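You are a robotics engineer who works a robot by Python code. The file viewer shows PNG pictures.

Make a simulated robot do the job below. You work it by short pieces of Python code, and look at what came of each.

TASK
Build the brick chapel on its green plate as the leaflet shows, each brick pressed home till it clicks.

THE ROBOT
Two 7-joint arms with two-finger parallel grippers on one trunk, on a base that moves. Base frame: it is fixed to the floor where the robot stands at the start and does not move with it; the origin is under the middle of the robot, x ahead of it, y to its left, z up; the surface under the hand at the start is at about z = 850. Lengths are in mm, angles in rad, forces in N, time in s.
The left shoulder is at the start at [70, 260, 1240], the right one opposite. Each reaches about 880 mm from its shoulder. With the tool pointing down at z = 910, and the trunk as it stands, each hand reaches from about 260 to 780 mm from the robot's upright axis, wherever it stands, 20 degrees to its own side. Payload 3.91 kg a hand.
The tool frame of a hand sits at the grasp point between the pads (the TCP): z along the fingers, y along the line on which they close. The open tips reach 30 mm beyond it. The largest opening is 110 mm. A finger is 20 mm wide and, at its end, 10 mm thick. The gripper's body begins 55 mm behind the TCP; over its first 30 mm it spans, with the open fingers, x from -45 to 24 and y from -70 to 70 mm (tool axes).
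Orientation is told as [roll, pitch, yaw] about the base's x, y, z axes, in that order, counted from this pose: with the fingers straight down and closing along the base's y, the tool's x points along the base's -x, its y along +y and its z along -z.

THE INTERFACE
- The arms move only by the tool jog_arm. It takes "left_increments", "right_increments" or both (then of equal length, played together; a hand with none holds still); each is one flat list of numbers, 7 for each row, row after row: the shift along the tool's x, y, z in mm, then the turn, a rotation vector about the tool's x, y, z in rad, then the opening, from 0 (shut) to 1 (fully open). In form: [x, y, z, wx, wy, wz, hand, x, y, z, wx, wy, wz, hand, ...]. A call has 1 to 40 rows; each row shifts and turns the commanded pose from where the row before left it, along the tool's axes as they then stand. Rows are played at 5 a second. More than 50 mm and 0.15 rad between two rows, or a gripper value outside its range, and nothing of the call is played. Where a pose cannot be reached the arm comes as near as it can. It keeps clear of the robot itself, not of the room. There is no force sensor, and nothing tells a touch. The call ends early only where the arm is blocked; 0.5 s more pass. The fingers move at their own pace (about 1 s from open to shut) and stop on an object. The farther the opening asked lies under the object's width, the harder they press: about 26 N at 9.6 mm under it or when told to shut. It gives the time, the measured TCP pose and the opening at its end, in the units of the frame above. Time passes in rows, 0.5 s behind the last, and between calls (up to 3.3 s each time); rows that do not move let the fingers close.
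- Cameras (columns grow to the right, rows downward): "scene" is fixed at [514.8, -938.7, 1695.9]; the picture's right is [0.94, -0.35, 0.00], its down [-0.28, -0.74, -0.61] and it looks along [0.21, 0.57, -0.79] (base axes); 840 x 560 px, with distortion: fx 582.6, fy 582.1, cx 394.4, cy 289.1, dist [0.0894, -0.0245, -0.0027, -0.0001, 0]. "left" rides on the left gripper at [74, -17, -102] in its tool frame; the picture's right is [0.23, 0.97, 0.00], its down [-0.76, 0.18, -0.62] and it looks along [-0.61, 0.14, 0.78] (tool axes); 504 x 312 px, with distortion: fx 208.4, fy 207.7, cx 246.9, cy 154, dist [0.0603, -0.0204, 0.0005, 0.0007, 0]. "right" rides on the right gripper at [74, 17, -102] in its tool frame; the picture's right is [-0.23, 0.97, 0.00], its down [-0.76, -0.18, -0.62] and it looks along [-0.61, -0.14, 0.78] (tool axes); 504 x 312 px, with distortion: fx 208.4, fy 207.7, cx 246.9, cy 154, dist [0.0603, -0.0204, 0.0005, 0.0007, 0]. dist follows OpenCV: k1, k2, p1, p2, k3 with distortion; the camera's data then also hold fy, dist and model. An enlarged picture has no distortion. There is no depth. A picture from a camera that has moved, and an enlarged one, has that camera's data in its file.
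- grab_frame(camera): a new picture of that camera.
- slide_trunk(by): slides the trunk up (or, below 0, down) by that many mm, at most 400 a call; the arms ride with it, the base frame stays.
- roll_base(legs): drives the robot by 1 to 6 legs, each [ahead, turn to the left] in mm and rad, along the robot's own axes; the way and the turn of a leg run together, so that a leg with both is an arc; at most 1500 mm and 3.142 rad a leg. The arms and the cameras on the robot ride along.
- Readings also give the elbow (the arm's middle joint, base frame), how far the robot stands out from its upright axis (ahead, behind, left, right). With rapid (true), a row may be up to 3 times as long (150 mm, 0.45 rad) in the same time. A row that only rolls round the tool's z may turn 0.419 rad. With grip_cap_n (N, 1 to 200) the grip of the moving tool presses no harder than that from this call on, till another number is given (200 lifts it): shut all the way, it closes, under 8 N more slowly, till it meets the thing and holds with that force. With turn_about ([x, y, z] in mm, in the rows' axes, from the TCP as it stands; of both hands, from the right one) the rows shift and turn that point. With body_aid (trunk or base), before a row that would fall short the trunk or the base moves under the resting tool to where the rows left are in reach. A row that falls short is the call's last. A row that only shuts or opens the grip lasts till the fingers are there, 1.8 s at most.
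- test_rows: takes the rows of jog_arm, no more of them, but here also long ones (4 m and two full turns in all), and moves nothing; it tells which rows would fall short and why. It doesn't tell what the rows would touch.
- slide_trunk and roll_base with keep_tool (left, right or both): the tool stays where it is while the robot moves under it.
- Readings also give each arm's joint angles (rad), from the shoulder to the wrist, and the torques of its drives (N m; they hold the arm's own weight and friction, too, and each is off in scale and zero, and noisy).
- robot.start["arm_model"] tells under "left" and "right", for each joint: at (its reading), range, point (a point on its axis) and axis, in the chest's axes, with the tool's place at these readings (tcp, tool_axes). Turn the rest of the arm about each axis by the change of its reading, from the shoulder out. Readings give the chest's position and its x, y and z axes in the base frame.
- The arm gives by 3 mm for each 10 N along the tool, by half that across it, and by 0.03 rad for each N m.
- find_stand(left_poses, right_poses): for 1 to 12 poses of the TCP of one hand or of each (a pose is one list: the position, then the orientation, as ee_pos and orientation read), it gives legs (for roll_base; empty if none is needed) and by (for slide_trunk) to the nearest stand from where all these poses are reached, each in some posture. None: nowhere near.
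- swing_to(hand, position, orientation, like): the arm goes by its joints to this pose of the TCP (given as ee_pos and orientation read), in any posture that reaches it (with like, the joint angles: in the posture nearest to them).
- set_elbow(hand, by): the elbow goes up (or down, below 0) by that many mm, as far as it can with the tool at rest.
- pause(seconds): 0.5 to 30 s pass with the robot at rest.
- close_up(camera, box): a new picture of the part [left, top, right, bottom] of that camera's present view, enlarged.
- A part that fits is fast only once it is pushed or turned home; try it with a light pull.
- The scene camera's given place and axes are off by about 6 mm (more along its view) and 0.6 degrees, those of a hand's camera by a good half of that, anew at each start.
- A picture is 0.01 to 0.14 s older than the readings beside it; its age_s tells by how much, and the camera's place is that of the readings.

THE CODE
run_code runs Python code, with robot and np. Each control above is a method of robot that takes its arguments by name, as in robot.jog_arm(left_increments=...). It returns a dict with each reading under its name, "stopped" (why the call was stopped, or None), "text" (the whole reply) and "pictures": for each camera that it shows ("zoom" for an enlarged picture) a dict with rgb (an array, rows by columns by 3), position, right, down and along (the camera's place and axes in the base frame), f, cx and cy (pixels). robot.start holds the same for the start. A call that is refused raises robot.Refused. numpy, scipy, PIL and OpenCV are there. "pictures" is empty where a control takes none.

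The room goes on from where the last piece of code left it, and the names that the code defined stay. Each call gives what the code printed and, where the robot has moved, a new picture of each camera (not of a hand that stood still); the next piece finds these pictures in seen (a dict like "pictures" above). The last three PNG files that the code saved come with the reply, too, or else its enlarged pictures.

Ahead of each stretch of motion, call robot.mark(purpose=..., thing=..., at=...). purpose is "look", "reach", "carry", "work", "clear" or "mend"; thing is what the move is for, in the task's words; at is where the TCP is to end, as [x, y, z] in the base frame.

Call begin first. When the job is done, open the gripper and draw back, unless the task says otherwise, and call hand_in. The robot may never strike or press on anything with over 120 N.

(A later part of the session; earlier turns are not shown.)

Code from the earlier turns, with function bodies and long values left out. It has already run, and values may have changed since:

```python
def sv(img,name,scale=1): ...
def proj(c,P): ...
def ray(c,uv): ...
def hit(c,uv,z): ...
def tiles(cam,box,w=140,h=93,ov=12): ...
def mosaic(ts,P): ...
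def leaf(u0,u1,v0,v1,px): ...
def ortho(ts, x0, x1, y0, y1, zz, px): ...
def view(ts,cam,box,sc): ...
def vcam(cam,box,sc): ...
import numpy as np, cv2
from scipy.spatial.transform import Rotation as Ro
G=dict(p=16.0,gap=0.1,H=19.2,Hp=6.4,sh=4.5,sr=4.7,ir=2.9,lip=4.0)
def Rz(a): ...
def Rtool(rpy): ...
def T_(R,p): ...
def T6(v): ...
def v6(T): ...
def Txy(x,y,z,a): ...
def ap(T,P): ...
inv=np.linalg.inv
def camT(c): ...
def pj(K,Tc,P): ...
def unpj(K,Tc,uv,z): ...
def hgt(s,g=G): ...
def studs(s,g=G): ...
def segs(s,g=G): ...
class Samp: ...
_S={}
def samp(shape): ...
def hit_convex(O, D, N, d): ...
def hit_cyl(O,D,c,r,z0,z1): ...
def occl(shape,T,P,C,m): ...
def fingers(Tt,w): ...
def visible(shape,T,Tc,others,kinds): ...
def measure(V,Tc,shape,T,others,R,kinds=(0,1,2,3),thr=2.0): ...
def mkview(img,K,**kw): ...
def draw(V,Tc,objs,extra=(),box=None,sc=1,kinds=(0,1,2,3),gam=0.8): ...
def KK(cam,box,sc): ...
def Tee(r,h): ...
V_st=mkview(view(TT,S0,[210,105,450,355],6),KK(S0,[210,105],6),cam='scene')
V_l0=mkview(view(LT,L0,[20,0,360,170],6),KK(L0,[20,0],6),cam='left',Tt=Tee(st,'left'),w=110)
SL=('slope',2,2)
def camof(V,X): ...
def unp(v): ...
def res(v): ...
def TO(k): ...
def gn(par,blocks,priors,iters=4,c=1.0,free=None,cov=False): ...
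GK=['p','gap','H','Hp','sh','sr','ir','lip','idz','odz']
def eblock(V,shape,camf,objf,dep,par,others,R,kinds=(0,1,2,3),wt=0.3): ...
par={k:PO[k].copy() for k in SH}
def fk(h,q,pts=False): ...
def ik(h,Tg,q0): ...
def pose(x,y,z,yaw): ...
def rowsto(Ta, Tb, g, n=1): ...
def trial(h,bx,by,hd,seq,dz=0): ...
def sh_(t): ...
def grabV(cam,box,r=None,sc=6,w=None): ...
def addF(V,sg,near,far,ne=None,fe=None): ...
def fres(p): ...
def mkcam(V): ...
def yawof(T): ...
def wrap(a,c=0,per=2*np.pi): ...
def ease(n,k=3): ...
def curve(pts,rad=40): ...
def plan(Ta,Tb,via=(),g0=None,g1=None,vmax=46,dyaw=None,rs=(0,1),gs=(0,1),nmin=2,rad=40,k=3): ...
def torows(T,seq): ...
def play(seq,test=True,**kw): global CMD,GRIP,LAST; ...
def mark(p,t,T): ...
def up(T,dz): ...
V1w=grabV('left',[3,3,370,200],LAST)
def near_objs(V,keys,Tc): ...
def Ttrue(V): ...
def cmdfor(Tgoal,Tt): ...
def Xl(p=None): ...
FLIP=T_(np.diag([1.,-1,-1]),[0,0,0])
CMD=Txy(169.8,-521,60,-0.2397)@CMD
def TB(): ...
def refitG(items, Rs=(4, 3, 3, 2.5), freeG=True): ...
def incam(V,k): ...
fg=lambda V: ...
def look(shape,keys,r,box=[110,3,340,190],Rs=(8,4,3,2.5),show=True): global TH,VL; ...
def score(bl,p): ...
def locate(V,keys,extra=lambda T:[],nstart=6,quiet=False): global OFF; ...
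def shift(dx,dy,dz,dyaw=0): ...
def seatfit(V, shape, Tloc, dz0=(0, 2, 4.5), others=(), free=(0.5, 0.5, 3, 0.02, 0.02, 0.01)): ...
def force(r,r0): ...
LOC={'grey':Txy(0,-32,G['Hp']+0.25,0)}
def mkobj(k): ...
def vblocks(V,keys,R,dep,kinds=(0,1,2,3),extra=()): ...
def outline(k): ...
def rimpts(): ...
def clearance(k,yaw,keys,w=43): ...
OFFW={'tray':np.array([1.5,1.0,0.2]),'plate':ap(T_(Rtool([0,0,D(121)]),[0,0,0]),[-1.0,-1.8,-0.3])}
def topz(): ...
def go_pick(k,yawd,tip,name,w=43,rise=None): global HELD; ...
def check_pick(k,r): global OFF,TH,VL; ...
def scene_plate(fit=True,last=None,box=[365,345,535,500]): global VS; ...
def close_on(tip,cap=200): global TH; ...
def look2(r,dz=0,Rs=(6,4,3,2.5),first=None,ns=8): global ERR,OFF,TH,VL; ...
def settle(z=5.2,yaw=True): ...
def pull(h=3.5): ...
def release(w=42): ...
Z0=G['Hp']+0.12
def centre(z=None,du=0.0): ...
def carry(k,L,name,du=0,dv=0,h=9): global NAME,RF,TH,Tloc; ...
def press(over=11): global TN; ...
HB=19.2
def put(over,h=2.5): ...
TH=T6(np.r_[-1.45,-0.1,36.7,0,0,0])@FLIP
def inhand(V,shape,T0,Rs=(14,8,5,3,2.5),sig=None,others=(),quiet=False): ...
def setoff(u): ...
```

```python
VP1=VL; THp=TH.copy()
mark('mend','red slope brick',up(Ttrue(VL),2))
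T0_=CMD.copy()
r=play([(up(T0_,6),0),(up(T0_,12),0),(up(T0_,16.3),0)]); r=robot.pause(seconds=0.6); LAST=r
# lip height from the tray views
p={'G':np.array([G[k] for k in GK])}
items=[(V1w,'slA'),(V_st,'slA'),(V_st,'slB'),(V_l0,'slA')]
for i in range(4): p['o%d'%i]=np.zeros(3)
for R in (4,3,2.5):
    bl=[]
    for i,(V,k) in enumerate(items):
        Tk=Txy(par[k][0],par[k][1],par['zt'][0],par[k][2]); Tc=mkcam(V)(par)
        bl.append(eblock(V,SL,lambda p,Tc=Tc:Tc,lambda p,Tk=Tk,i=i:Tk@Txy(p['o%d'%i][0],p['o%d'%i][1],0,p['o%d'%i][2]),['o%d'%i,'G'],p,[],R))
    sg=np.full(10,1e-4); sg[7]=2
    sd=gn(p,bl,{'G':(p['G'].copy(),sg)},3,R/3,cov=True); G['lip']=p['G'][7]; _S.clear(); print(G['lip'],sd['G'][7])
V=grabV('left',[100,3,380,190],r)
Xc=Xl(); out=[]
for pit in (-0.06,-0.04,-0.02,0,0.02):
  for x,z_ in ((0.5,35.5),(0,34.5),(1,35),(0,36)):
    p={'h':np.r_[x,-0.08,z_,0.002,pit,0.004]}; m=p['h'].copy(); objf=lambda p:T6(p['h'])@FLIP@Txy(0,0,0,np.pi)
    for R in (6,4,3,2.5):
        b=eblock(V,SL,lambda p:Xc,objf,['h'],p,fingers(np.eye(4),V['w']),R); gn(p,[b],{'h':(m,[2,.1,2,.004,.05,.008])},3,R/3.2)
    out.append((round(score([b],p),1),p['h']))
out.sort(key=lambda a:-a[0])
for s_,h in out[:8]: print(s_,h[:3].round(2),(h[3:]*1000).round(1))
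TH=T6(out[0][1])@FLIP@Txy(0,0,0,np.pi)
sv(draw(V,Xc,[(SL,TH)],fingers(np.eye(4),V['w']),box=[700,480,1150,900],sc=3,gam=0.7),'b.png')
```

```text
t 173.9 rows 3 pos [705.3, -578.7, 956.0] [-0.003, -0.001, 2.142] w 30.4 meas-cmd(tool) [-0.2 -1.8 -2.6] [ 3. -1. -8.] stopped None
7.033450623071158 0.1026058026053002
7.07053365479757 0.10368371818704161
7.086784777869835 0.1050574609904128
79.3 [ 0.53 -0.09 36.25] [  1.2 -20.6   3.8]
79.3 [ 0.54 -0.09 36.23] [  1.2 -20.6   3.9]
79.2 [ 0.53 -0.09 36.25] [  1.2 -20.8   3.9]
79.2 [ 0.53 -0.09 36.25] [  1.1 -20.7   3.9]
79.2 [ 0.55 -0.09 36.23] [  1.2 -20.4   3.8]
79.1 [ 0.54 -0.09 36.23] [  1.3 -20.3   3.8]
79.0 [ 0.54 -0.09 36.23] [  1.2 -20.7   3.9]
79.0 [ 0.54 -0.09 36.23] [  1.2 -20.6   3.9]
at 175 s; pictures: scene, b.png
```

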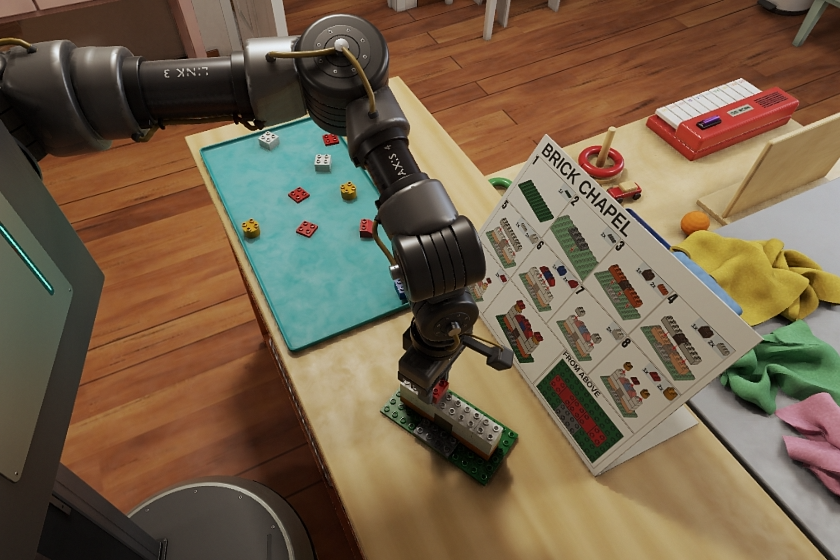

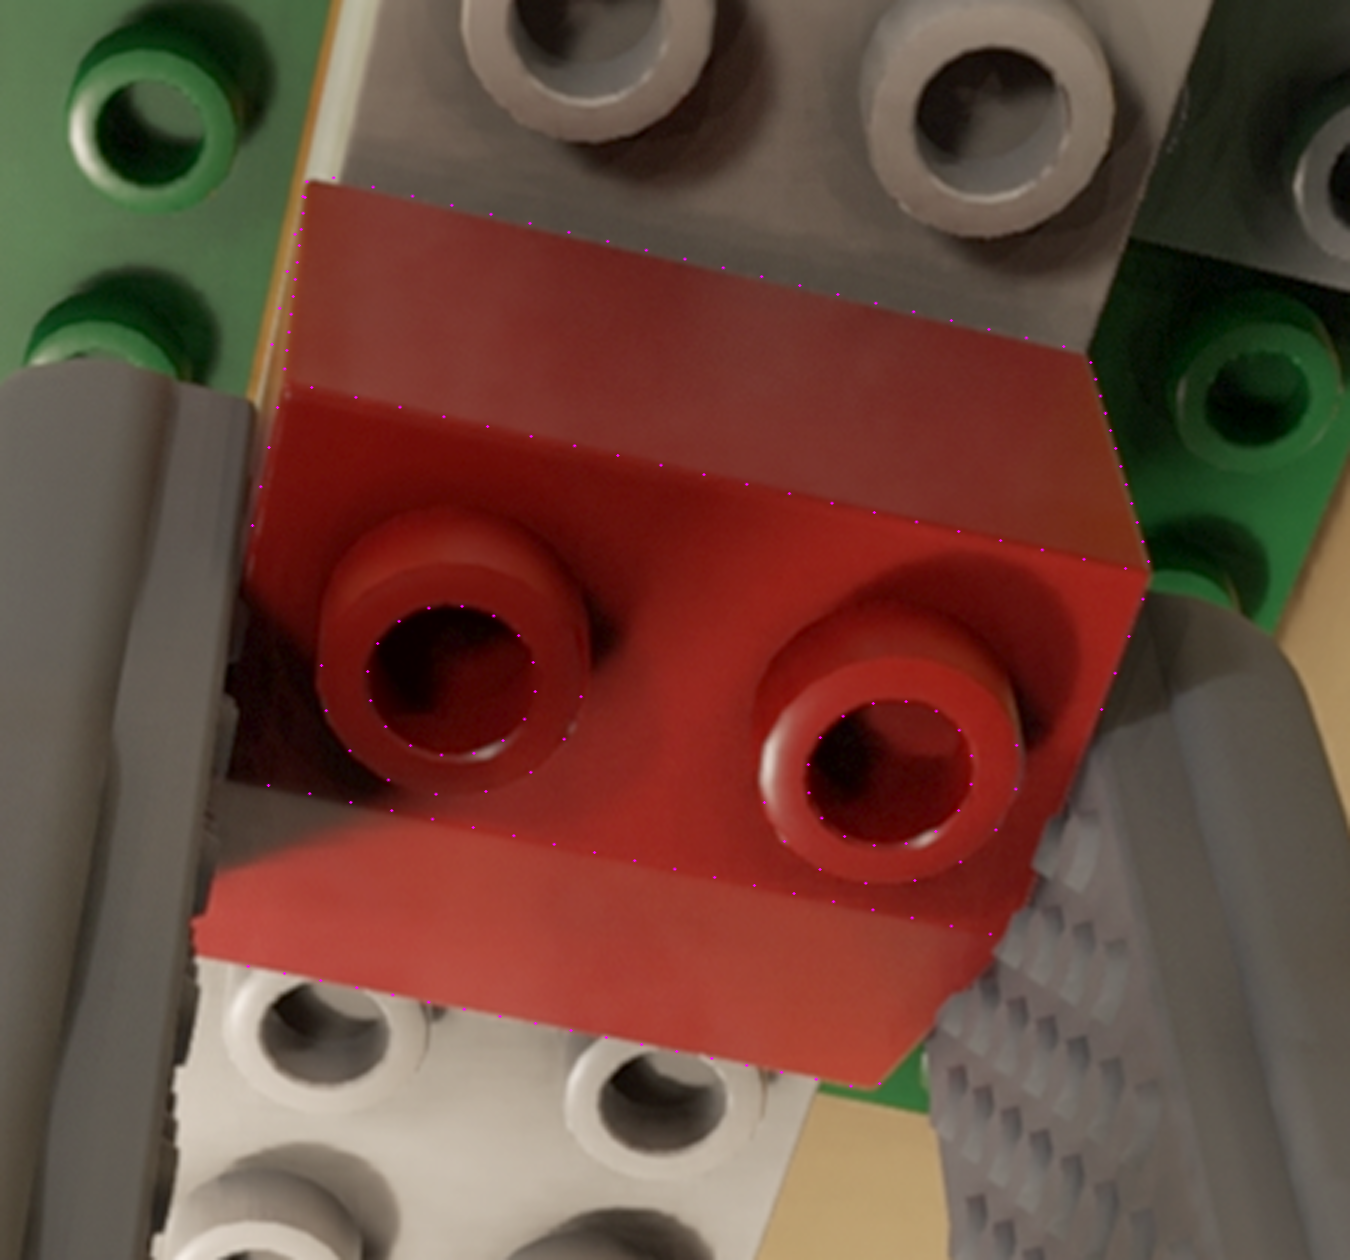

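```python
OFF=T_(np.eye(3),[-1.2,-2.3,-1.0])
look2(LAST,ns=6)
def align(z,du=0,tilt=True):
    Pb=(Ttrue(VL)@TH)[:3,3]-(Ttrue(VL)[:3,3]-CMD[:3,3]); Rb=TB()[:3,:3]
    w=-ERR[3:].copy()
    w[0]=0
    if not tilt or abs(w[1])<0.01: w[1]=0
    if abs(w[2])<0.008: w[2]=0
    Rw=Ro.from_rotvec(Rb@w).as_matrix()
    T=T_(Rw@CMD[:3,:3],Pb+Rw@(CMD[:3,3]-Pb)+Rb@np.array([du-ERR[0],-ERR[1],z-ERR[2]]))
    r=play([(T,0),(T,0)]); r=robot.pause(seconds=0.5); return look2(r)
align(6.0)
```

```text
in hand [ 0.53 -0.09 36.26] [  1.  -20.7   4.1] n 165 med 0.5 score 81
view e66 [-0.25 -1.55  1.21] [ 0.4  2.  -1.8] n 1264 med 0.48 scores [499, 298, 284, 216, 103, 78]
BRICK - SEAT [0.84 1.23 6.12] [ 4.4 19.7  7.2] true-cmd [-0.4  -3.55 -1.25] [ 3.4  1.  -9.9] F [1.2 0.3 0.6]
t 175.1 rows 2 pos [704.9, -578.1, 955.9] [-0.002, 0.017, 2.14] w 30.4 meas-cmd(tool) [ 0.6 -3.  -2.6] [ 2. -3. -6.] stopped None
in hand [ 0.52 -0.09 36.21] [  1.1 -21.2   4.1] n 163 med 0.44 score 79
view e67 [-1.32 -0.18  1.13] [-0.7  0.5 -4.1] n 1249 med 0.5 scores [498, 497, 496, 496, 496, 495, 494, 494]
BRICK - SEAT [-0.39 -0.32  6.03] [2.3 3.7 7.4] true-cmd [-0.64 -3.31 -1.25] [  1.4  -2.2 -10.2] F [ 1.4  0.3 -1.7]
at 176 s; pictures: scene, a.png
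```

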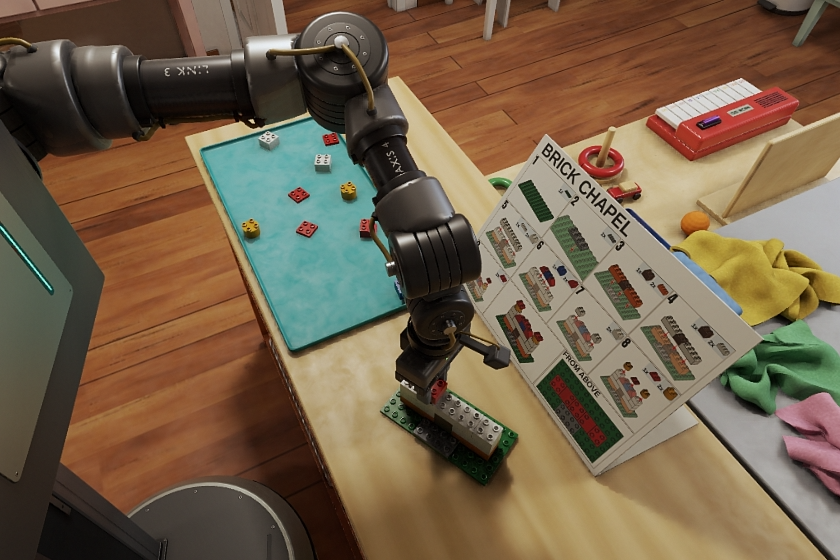

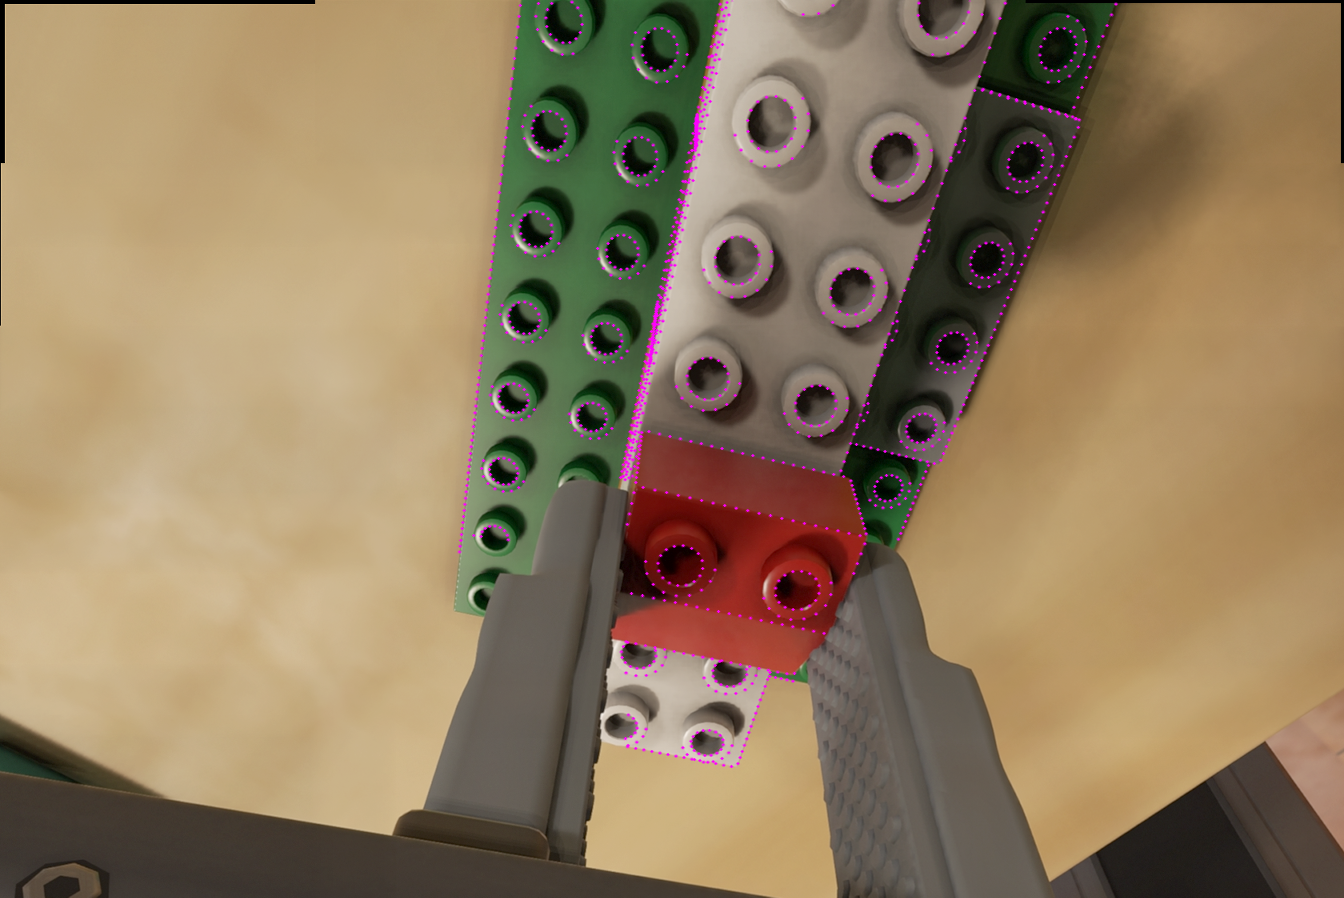

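```python
put(9.5)
```

```text
t 177.2 rows 8 pos [704.6, -577.0, 948.9] [-0.004, 0.021, 2.14] w 30.4 meas-cmd(tool) [ -0.7  -3.1 -11.1] [ 4.  1. -6.] stopped None
in hand [ 0.53 -0.08 36.07] [  0.9 -21.2   4.2] n 164 med 0.5 score 81
view e68 [ 0.12 -0.16  0.55] [-0.8  0.7 -1. ] n 1240 med 0.5 scores [487, 487, 486, 485, 485, 485, 484, 325, 291, 174]
BRICK - SEAT [ 0.06 -0.03 -0.02] [ 4.1 -0.4  4.3] true-cmd [ -0.55  -3.22 -10.59] [ 3.3  2.  -7.1] F [  3.3  -3.3 -23.4]
t 178.7 rows 3 pos [704.4, -576.4, 951.4] [-0.004, 0.016, 2.141] w 30.4 meas-cmd(tool) [-1.5 -3.2 -1.7] [ 4. -4. -7.] stopped None
hand rose by (reading) 2.5
in hand [ 0.48 -0.1  36.11] [  0.7 -21.6   3.6] n 164 med 0.49 score 81
view e69 [0.76 0.02 3.03] [-1.8  4.3  0.2] n 1242 med 0.49 scores [496, 333, 315, 296, 237, 178, 168, 77]
BRICK - SEAT [ 0.03 -0.05 -0.04] [2.9 1.3 4.6] true-cmd [-0.72 -3.21  1.38] [ 2.4  0.6 -6.9] F [ 1.8 -0.7  0.5]
at 179 s; pictures: scene, left, a.png
```

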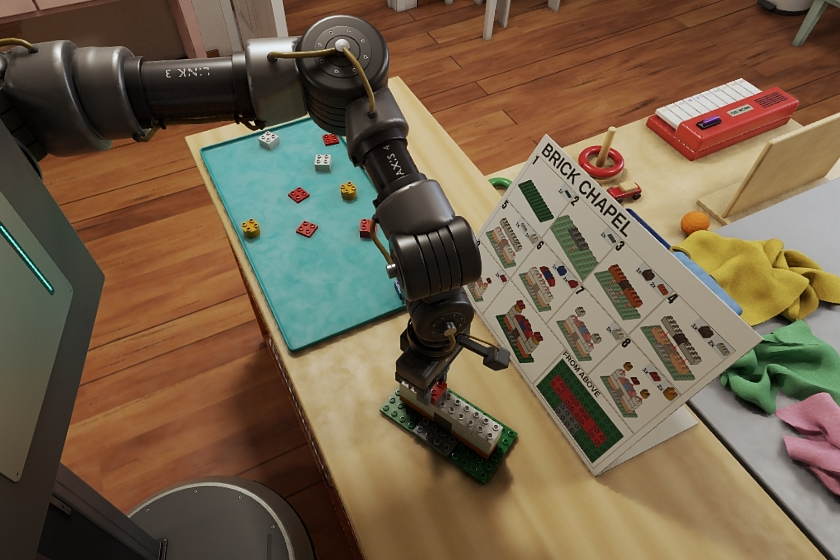

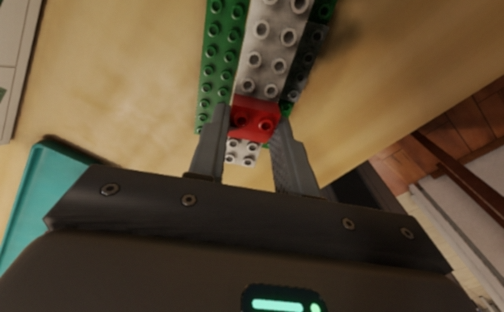

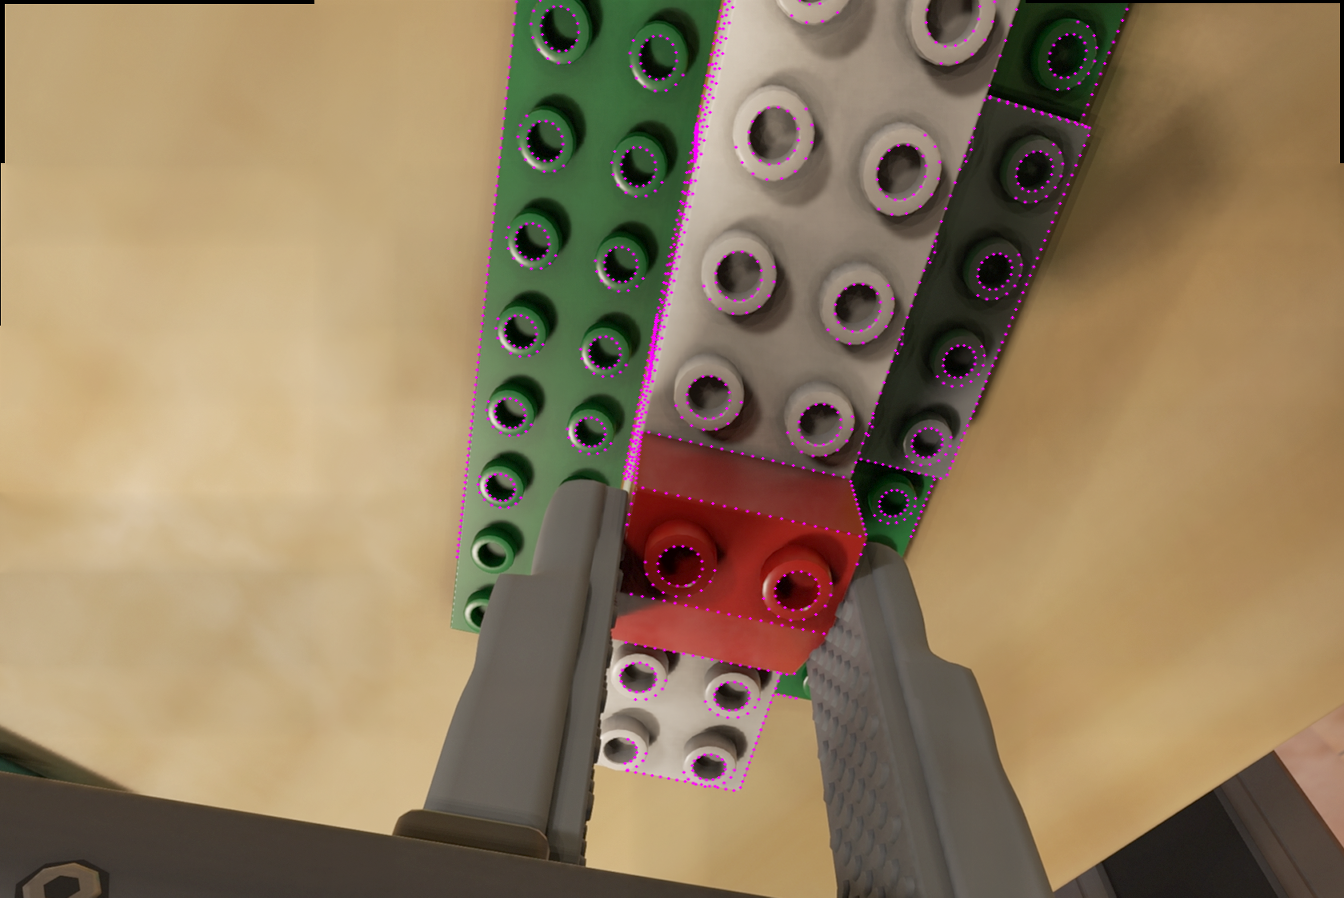

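```python
def inhand(V,shape,T0,Rs=(14,8,5,3,2.5),sig=None,others=(),quiet=False):
    global SC
    Xc=Xl(); ex=fingers(np.eye(4),V['w'])+list(others); best=None
    Rr=np.eye(4)
    if (T0@inv(FLIP))[0,0]<0: Rr=Txy(0,0,0,np.pi)   # slope turned the other way
    h0=v6(T0@inv(FLIP@Rr)); objf=lambda p:T6(p['h'])@FLIP@Rr
    if sig is None and V['w']<33:
        m=np.array([h0[0],-0.07,h0[2],0.002,h0[4],0.005]); sg=np.array([2,0.1,1.5,0.004,0.015,0.008])
        if shape[0]=='round': m[5]=h0[5]; sg[5]=0.05; sg[3]=0.005; sg[4]=0.03
    else: m=h0; sg=np.array(sig if sig is not None else (2,1,1,.006,.015,.008))
    st_=[((3,2.5,2.5),np.zeros(6)),(Rs,np.zeros(6))]+[((6,4,3,2.5),np.r_[dx,0,dz,0,0,0]) for dx in (-1.4,-.7,0,.7,1.4) for dz in (-1.5,0,1.5)]
    for RR,s0 in st_:
        p={'h':m+s0}
        for R in RR:
            b=eblock(V,shape,lambda p:Xc,objf,['h'],p,ex,R,(0,1,2,3))
            gn(p,[b],{'h':(m,sg)},3,R/3.2)
        sc=score([b],p)-0.5*(((p['h']-m)/sg)**2).sum()*0.3
        if best is None or sc>best[0]: best=(sc,p,b)
    SC,p,b=best
    T=objf(p); r=b[0](p); v=p['h']; print('in hand',v[:3].round(2),(v[3:]*1000).round(1),'n',len(r),'med',np.median(abs(r)).round(2),'score',int(SC))
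    return T
def put(over,h=2.5,smin=55):
    assert SC>smin,'poor fit'
    if abs(ERR[4])>0.014 or abs(ERR[5])>0.015: align(6.5,0.1)
    elif np.hypot(*ERR[:2])>1.0: centre(6.5,0.1)
    assert np.hypot(*ERR[:2])<1.2 and SC>smin, 'off'
    press(over)
    assert abs(ERR[2])<0.6 and np.hypot(*ERR[:2])<0.5, 'not home'
    z=ERR[2]; pull(h)
    assert abs(ERR[2]-z)<0.4, 'came loose'
OFFW['tray']=np.array([0.3,2.4,2.2])
release()
go_pick('blue',89.2,6,'blue 2x2 brick')
scene_plate(last='slA')
```

```text
t 180.0 rows 3 pos [704.1, -577.7, 949.1] [-0.005, 0.017, 2.141] w 41.3 meas-cmd(tool) [-0.5 -2.3 -2. ] [ 5. -3. -7.] stopped None
t 182.9 rows 12 pos [752.9, -343.6, 891.9] [0.001, 0.001, 1.569] w 42.4 meas-cmd(tool) [-2.7  0.6 -3.4] [ -1.   1. -12.] stopped None
view e70 [-0.31 -0.21 -0.69] [-0.1 -2.7  5.4] n 251 med 0.61 scores [98, 98, 98, 98, 98, 56]
in hand [ 0.67 -0.66 38.47] [1.3 2.3 4.7] n 251 med 0.57 score 103
offw [-0.3   2.98  4.07] tip over floor 7.82
plate [ 722.828 -604.348   -1.006] moved [0.116 0.686 0.003] med 0.32
piece - seat [ 0.04  0.02 -0.09] [-0.   4.4  1.8] score 144 sd z 0.23
at 183 s; pictures: scene, left, a.png, b.png
```

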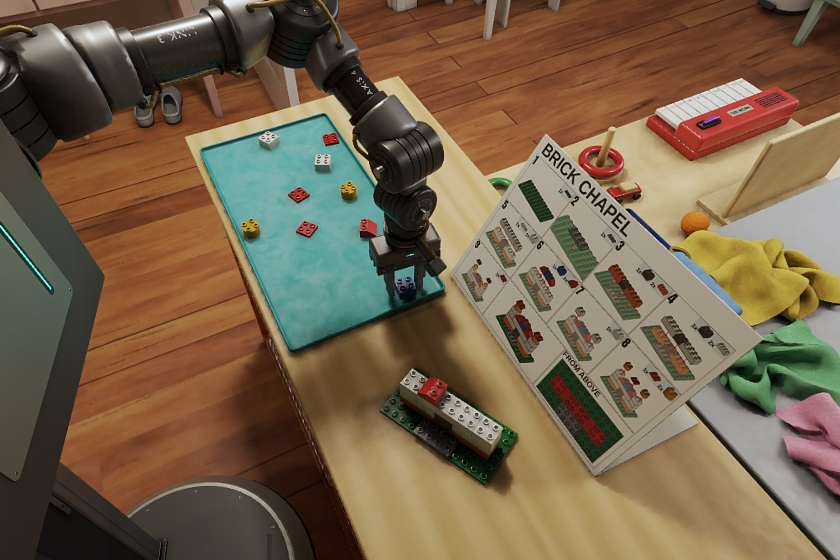

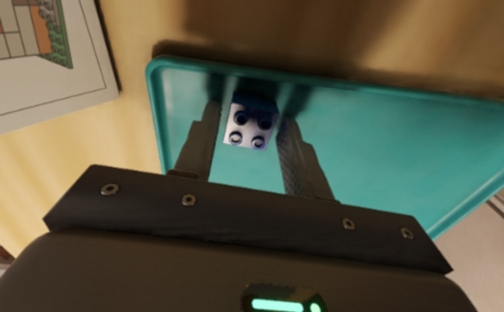

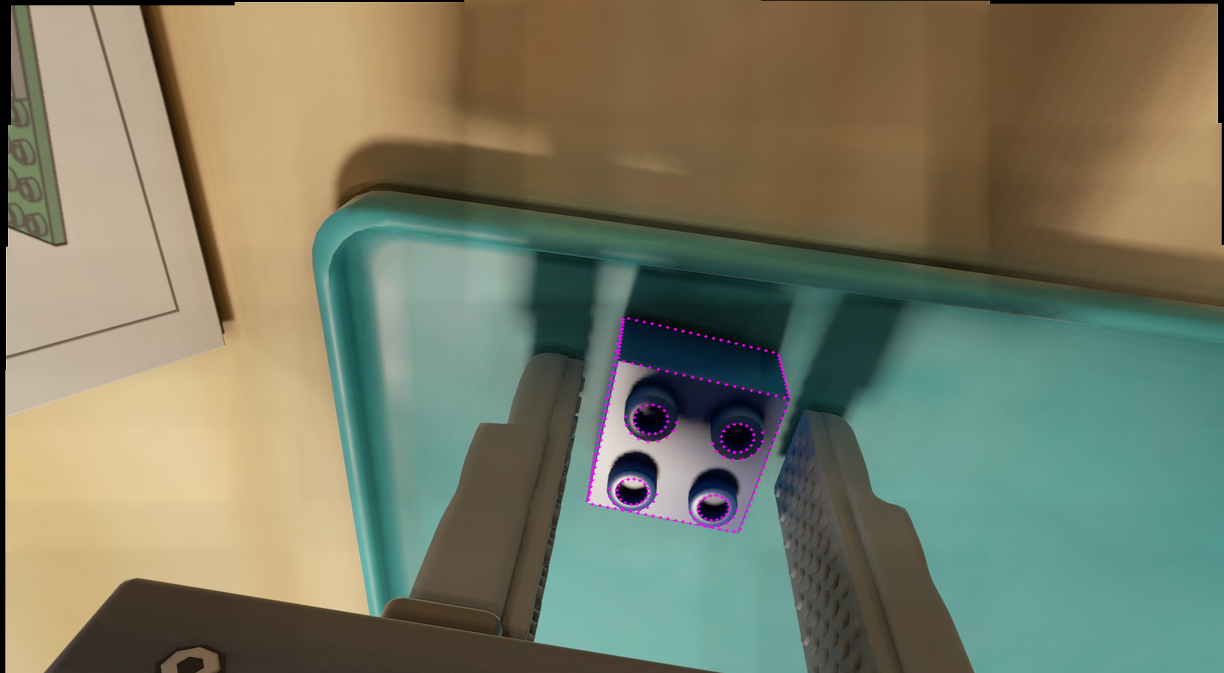

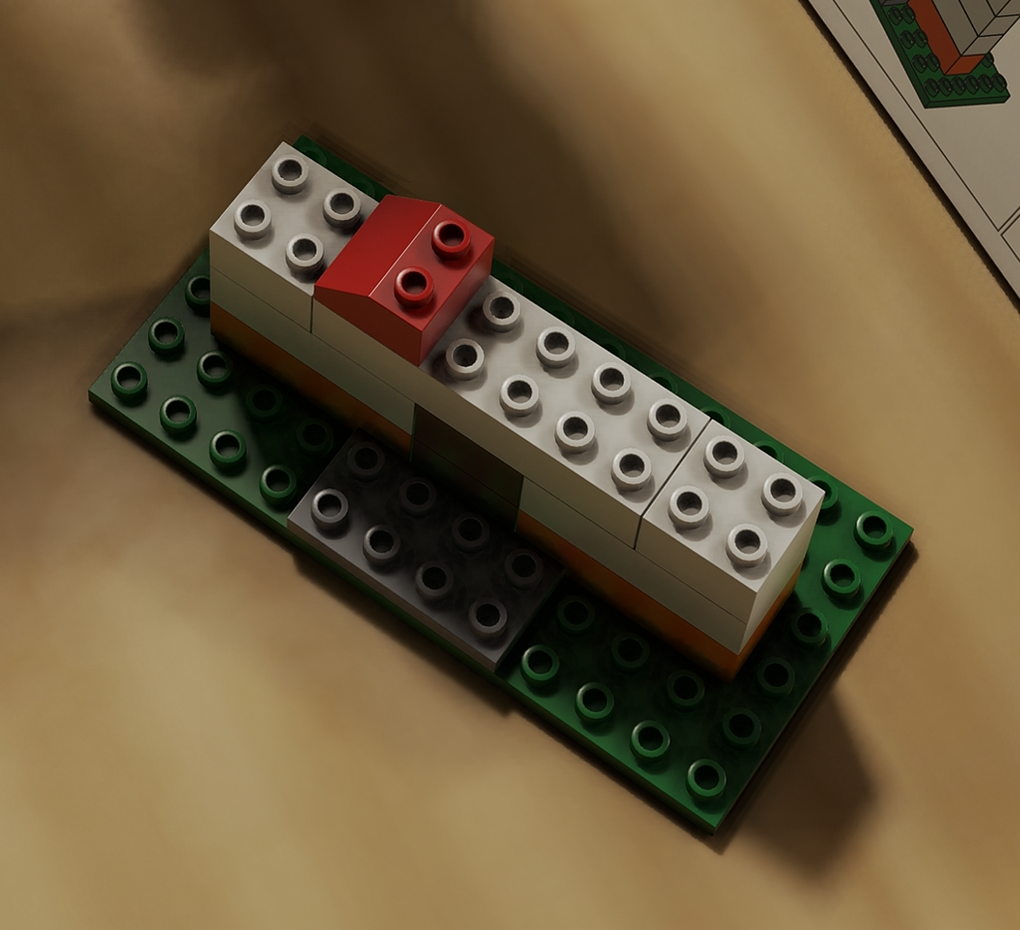

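```python
close_on(7.8); setoff(0)
carry('blue',Txy(0,0,Z0+3*HB,0),'blue 2x2 brick',du=3,h=9)
put(9.5)
```

```text
t 183.7 rows 1 pos [753.2, -344.1, 891.7] [-0.001, 0.001, 1.569] w 30.5 meas-cmd(tool) [-2.2  0.2 -3.2] [  1.   1. -12.] stopped None
in hand [ 1.12 -0.07 37.36] [ 1.7  4.8 -1.2] n 195 med 0.4 score 69
t 186.8 rows 13 pos [723.7, -607.4, 961.2] [-0.001, -0.002, 2.144] w 30.5 meas-cmd(tool) [ 0.1 -1.8 -3.7] [ 1. -2. -9.] stopped None
in hand [ 0.95 -0.08 37.18] [ 0.6 -3.5  0.4] n 194 med 0.39 score 90
view e71 [-0.47 -0.72  1.23] [ 0.2  0.4 -2.2] n 1361 med 0.51 scores [548, 547, 546, 546, 416, 412, 211, 92]
BRICK - SEAT [ 2.99 -0.58  9.97] [1.8 5.1 9.9] true-cmd [-0.86 -1.99 -1.99] [  1.2  -1.6 -11.5] F [0. 0. 0.]
offw [1.22 1.79 1.99]
t 188.7 rows 2 pos [721.7, -604.6, 956.4] [-0.003, -0.002, 2.144] w 30.5 meas-cmd(tool) [-0.5 -1.  -2.4] [ 3. -2. -9.] stopped None
in hand [ 0.9  -0.08 37.21] [ 1.2 -4.5  0.9] n 194 med 0.39 score 89
view e72 [-0.45 -1.76  0.37] [-1.3  0.9 -2.3] n 1353 med 0.48 scores [548, 357, 355, 345, 297, 154, 124, 111]
BRICK - SEAT [0.01 0.82 6.5 ] [2.8 5.5 9.4] true-cmd [-0.93 -2.79 -2.02] [  1.7  -1.1 -11.6] F [ 0.1 -0.4 -1.2]
t 190.3 rows 8 pos [721.3, -604.4, 950.6] [-0.002, 0.002, 2.142] w 30.5 meas-cmd(tool) [ -0.8  -1.6 -12.6] [ 2.  2. -7.] stopped None
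in hand [ 0.92 -0.08 37.21] [ 1.  -4.6  0.2] n 192 med 0.38 score 85
view e73 [-0.27 -1.14  1.15] [ 0.3 -0.1  0.7] n 1294 med 0.5 scores [526, 526, 525, 524, 466, 389, 385, 339, 325, 269]
BRICK - SEAT [-0.06 -0.01 -0.08] [3.3 2.7 5.3] true-cmd [ -1.12  -2.76 -11.44] [ 2.3  1.9 -6.6] F [ -0.2  -1.5 -20.1]
t 191.3 rows 3 pos [722.7, -605.4, 951.0] [-0.003, -0.004, 2.145] w 30.5 meas-cmd(tool) [ 0.8 -2.3 -1. ] [  3.  -4. -10.] stopped None
hand rose by (reading) 0.4
in hand [ 0.91 -0.08 37.18] [ 1.3 -4.8  0.5] n 194 med 0.37 score 86
view e74 [-1.85 -0.53  1.57] [-0.8  5.8  3.8] n 1315 med 0.47 scores [535, 534, 534, 534, 533, 533, 532, 344]
BRICK - SEAT [-0.06  0.   -0.06] [3.5 3.  4.8] true-cmd [-1.11 -2.78  0.57] [ 2.2  1.8 -6.5] F [ 0.5 -1.6  1.7]
at 191 s; pictures: scene, left, a.png
```

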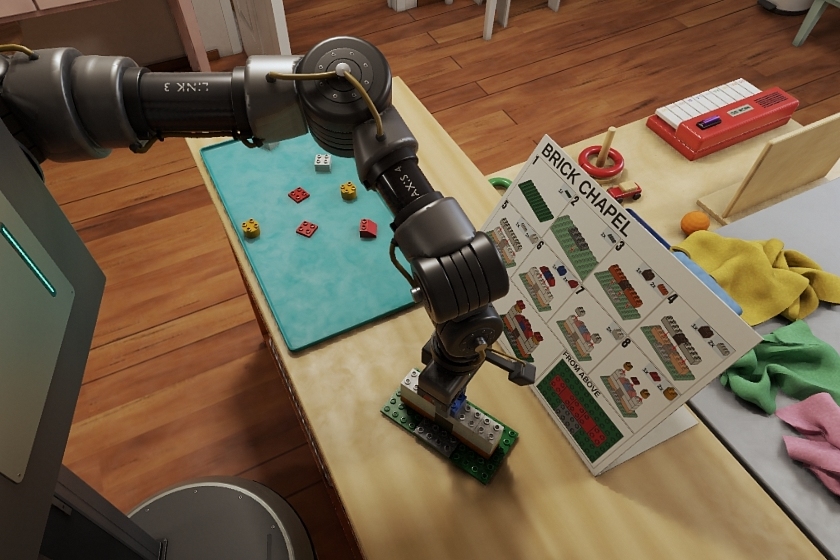

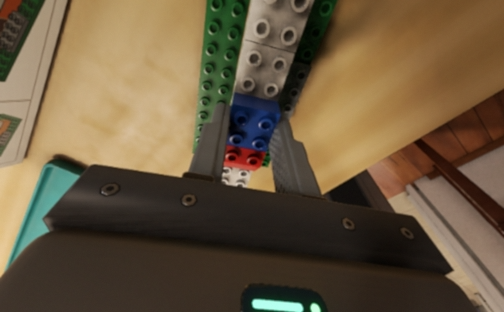

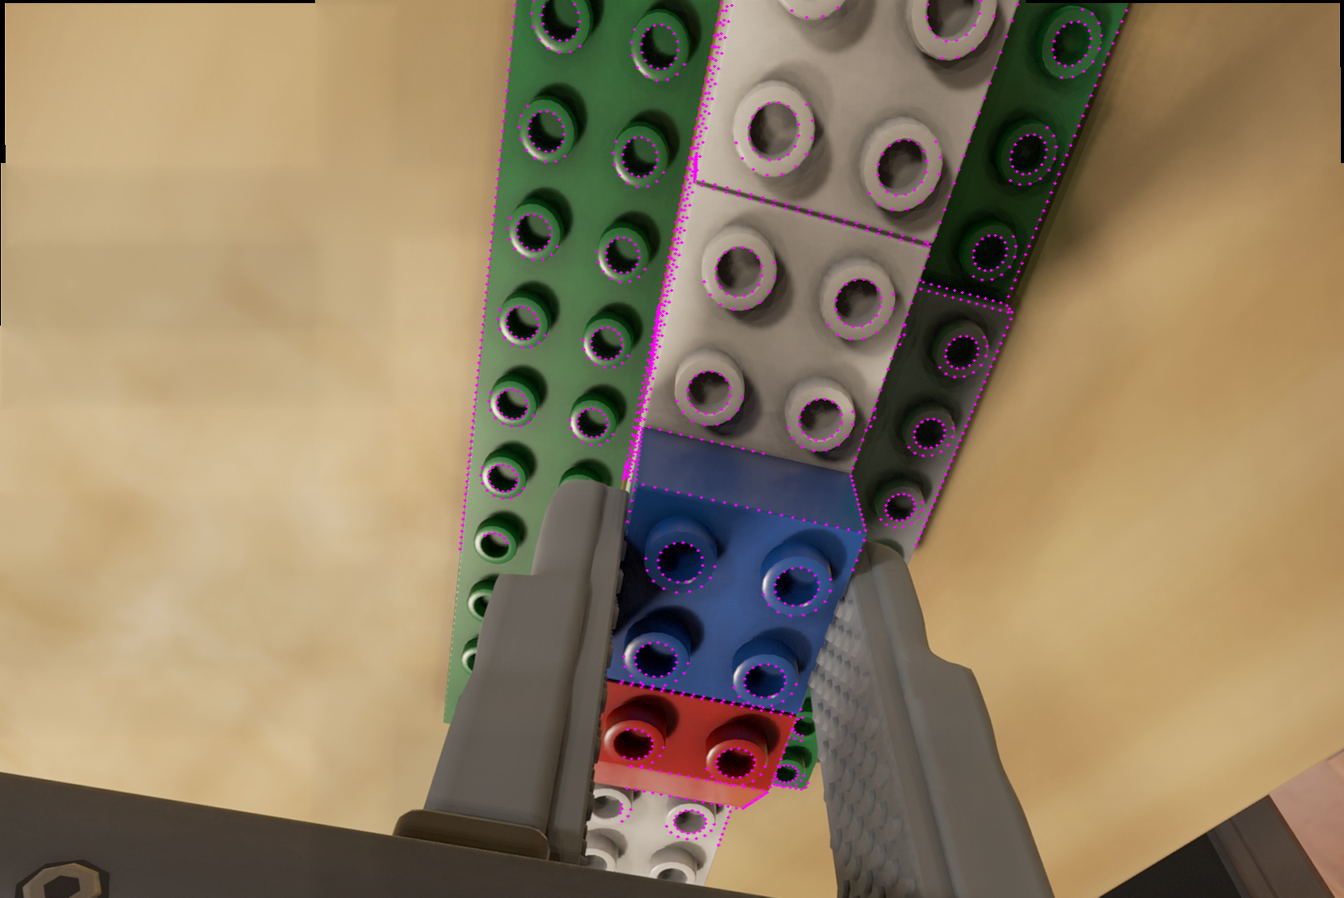

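```python
def lifted():
    V=grabV('scene',[365,345,535,500]); keys=['base']+list(LOC); b0=par['base'].copy(); z0=par['zb'].copy()
    for R in (9,6,4,2.5,2.5):
        bl=vblocks(V,keys,R,[]); gn(par,bl,{'base':(b0,[1.5,1.5,.01]),'zb':(z0,[3])},3,R/3,free=['base','zb'])
    dz=float(par['zb'][0]-z0[0]); print('plate lifted by',round(dz,1),(par['base']-b0).round(3)); par['base']=b0; par['zb']=z0; return dz
lifted()
YOFF=0.008
_pose=pose
def pose(x,y,z,yaw): return _pose(x,y,z,yaw-YOFF)
release()
go_pick('slB',157.5,4.5,'red slope brick',w=42)
scene_plate(last='blue')
```

```text
plate lifted by 1.5 [ 0.682 -0.551  0.003]
t 192.3 rows 3 pos [723.1, -605.0, 949.0] [-0.003, -0.002, 2.145] w 41.6 meas-cmd(tool) [ 0.6 -2.8 -1.7] [  3.  -2. -10.] stopped None
t 196.0 rows 16 pos [737.8, -181.9, 889.7] [0.002, -0.004, 2.752] w 41.6 meas-cmd(tool) [-2.4 -1.7 -3.6] [ -2.  -4. -11.] stopped None
view e75 [ 1.06 -0.56  0.04] [-4.2  2.9 -4.2] n 286 med 0.61 scores [121, 121, 121, 121, 121, 48]
in hand [ 0.27 -0.34 35.7 ] [ 6.3  2.2 14.9] n 212 med 0.48 score 108
offw [-0.36  2.64  3.57] tip over floor 5.05
plate [ 723.771 -604.509   -1.   ] moved [ 0.942 -0.161  0.005] med 0.35
piece - seat [-0.02 -0.01 -0.14] [-0.3 -0.9  1.8] score 131 sd z 0.25
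at 196 s; pictures: scene, left, a.png, b.png
```

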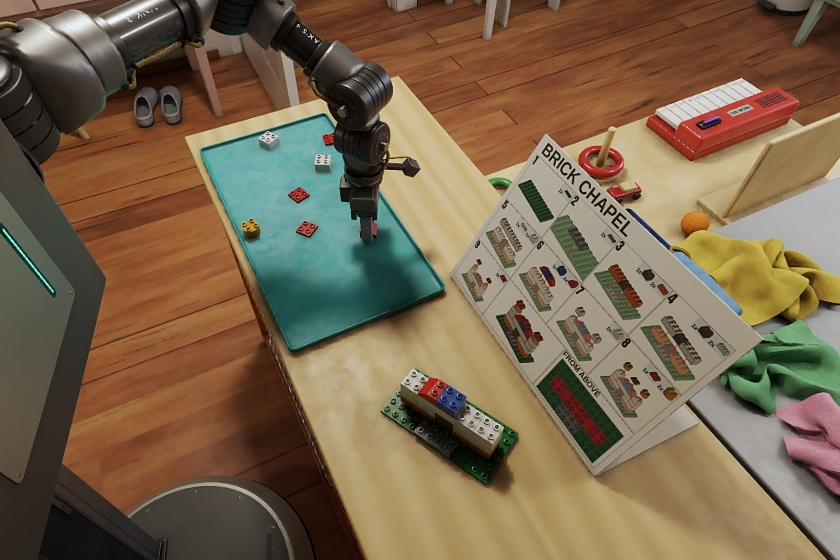

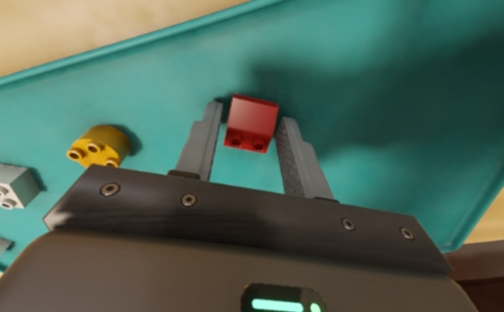

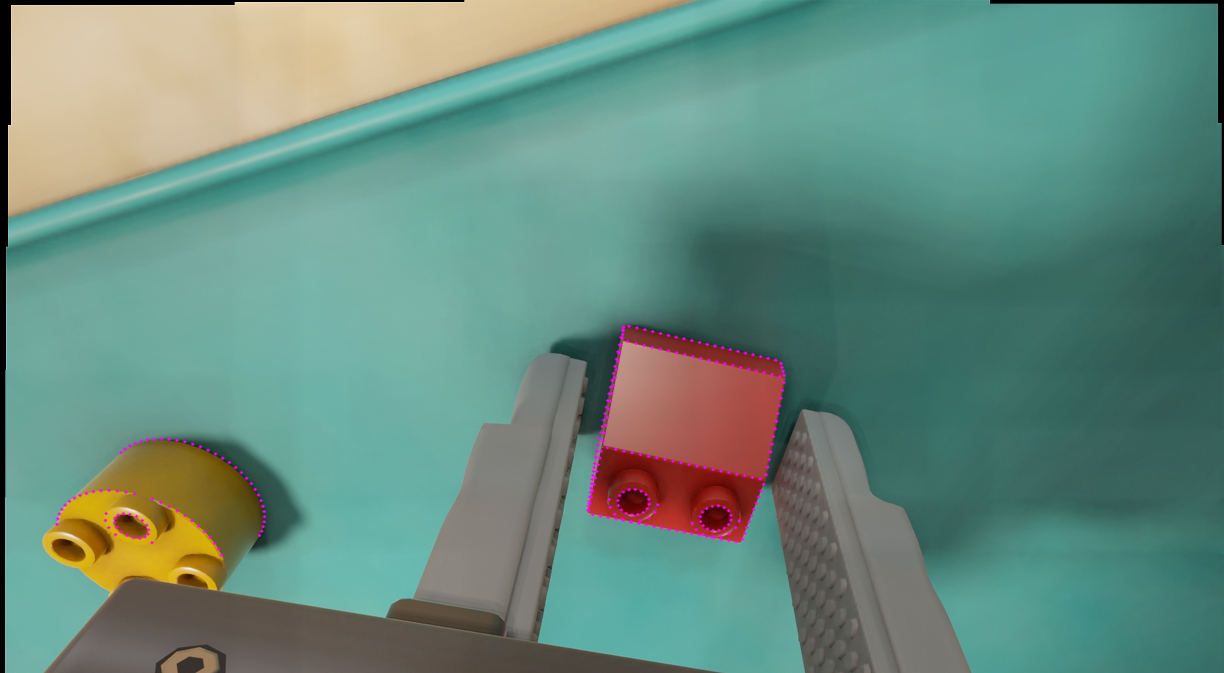

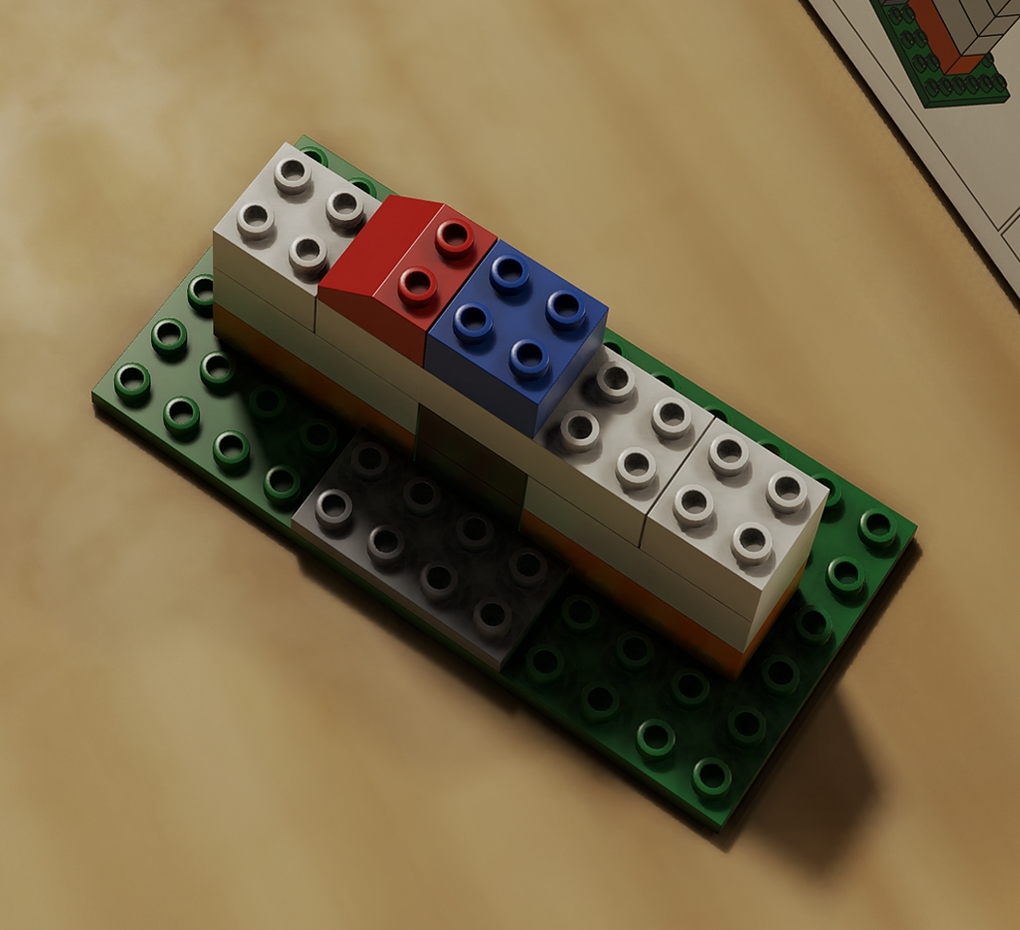

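```python
def setoff(u): OFFW['plate']=TB()[:3,:3]@np.array([-0.9+0.005*u,2.7,1.8])
close_on(5.0); setoff(32)
carry('slB',Txy(32,0,Z0+3*HB,0),'red slope brick',du=3,h=9)
sv(draw(VL,Xl(),[(SL,TH)],fingers(np.eye(4),VL['w']),box=[700,480,1150,950],sc=2.5,gam=0.7),'b.png')
```

```text
t 196.6 rows 1 pos [738.3, -181.8, 889.7] [0.002, -0.004, 2.752] w 31.1 meas-cmd(tool) [-2.  -2.  -3.6] [ -2.  -4. -11.] stopped None
in hand [ 0.06  0.02 35.57] [ 3.6 17.3  4.9] n 145 med 0.29 score 72
t 200.5 rows 17 pos [743.4, -635.1, 958.4] [0.0, 0.004, 2.146] w 31.1 meas-cmd(tool) [ 0.  -2.6 -3.3] [ 0.  4. -8.] stopped None
in hand [ 0.14 -0.05 35.16] [ 1.9 10.3  4.2] n 144 med 0.44 score 57
view e76 [-0.86 -0.81  1.56] [-1.9 -0.1 -1.2] n 1491 med 0.44 scores [629, 629, 628, 628, 500, 458, 447, 427]
BRICK - SEAT [3.85 0.37 9.46] [  0.1 -14.2   1.8] true-cmd [-0.73 -2.94 -1.85] [-1.8  3.9 -9. ] F [0. 0. 0.]
offw [2.09 2.19 1.85]
at 201 s; pictures: scene, left, a.png, b.png
```

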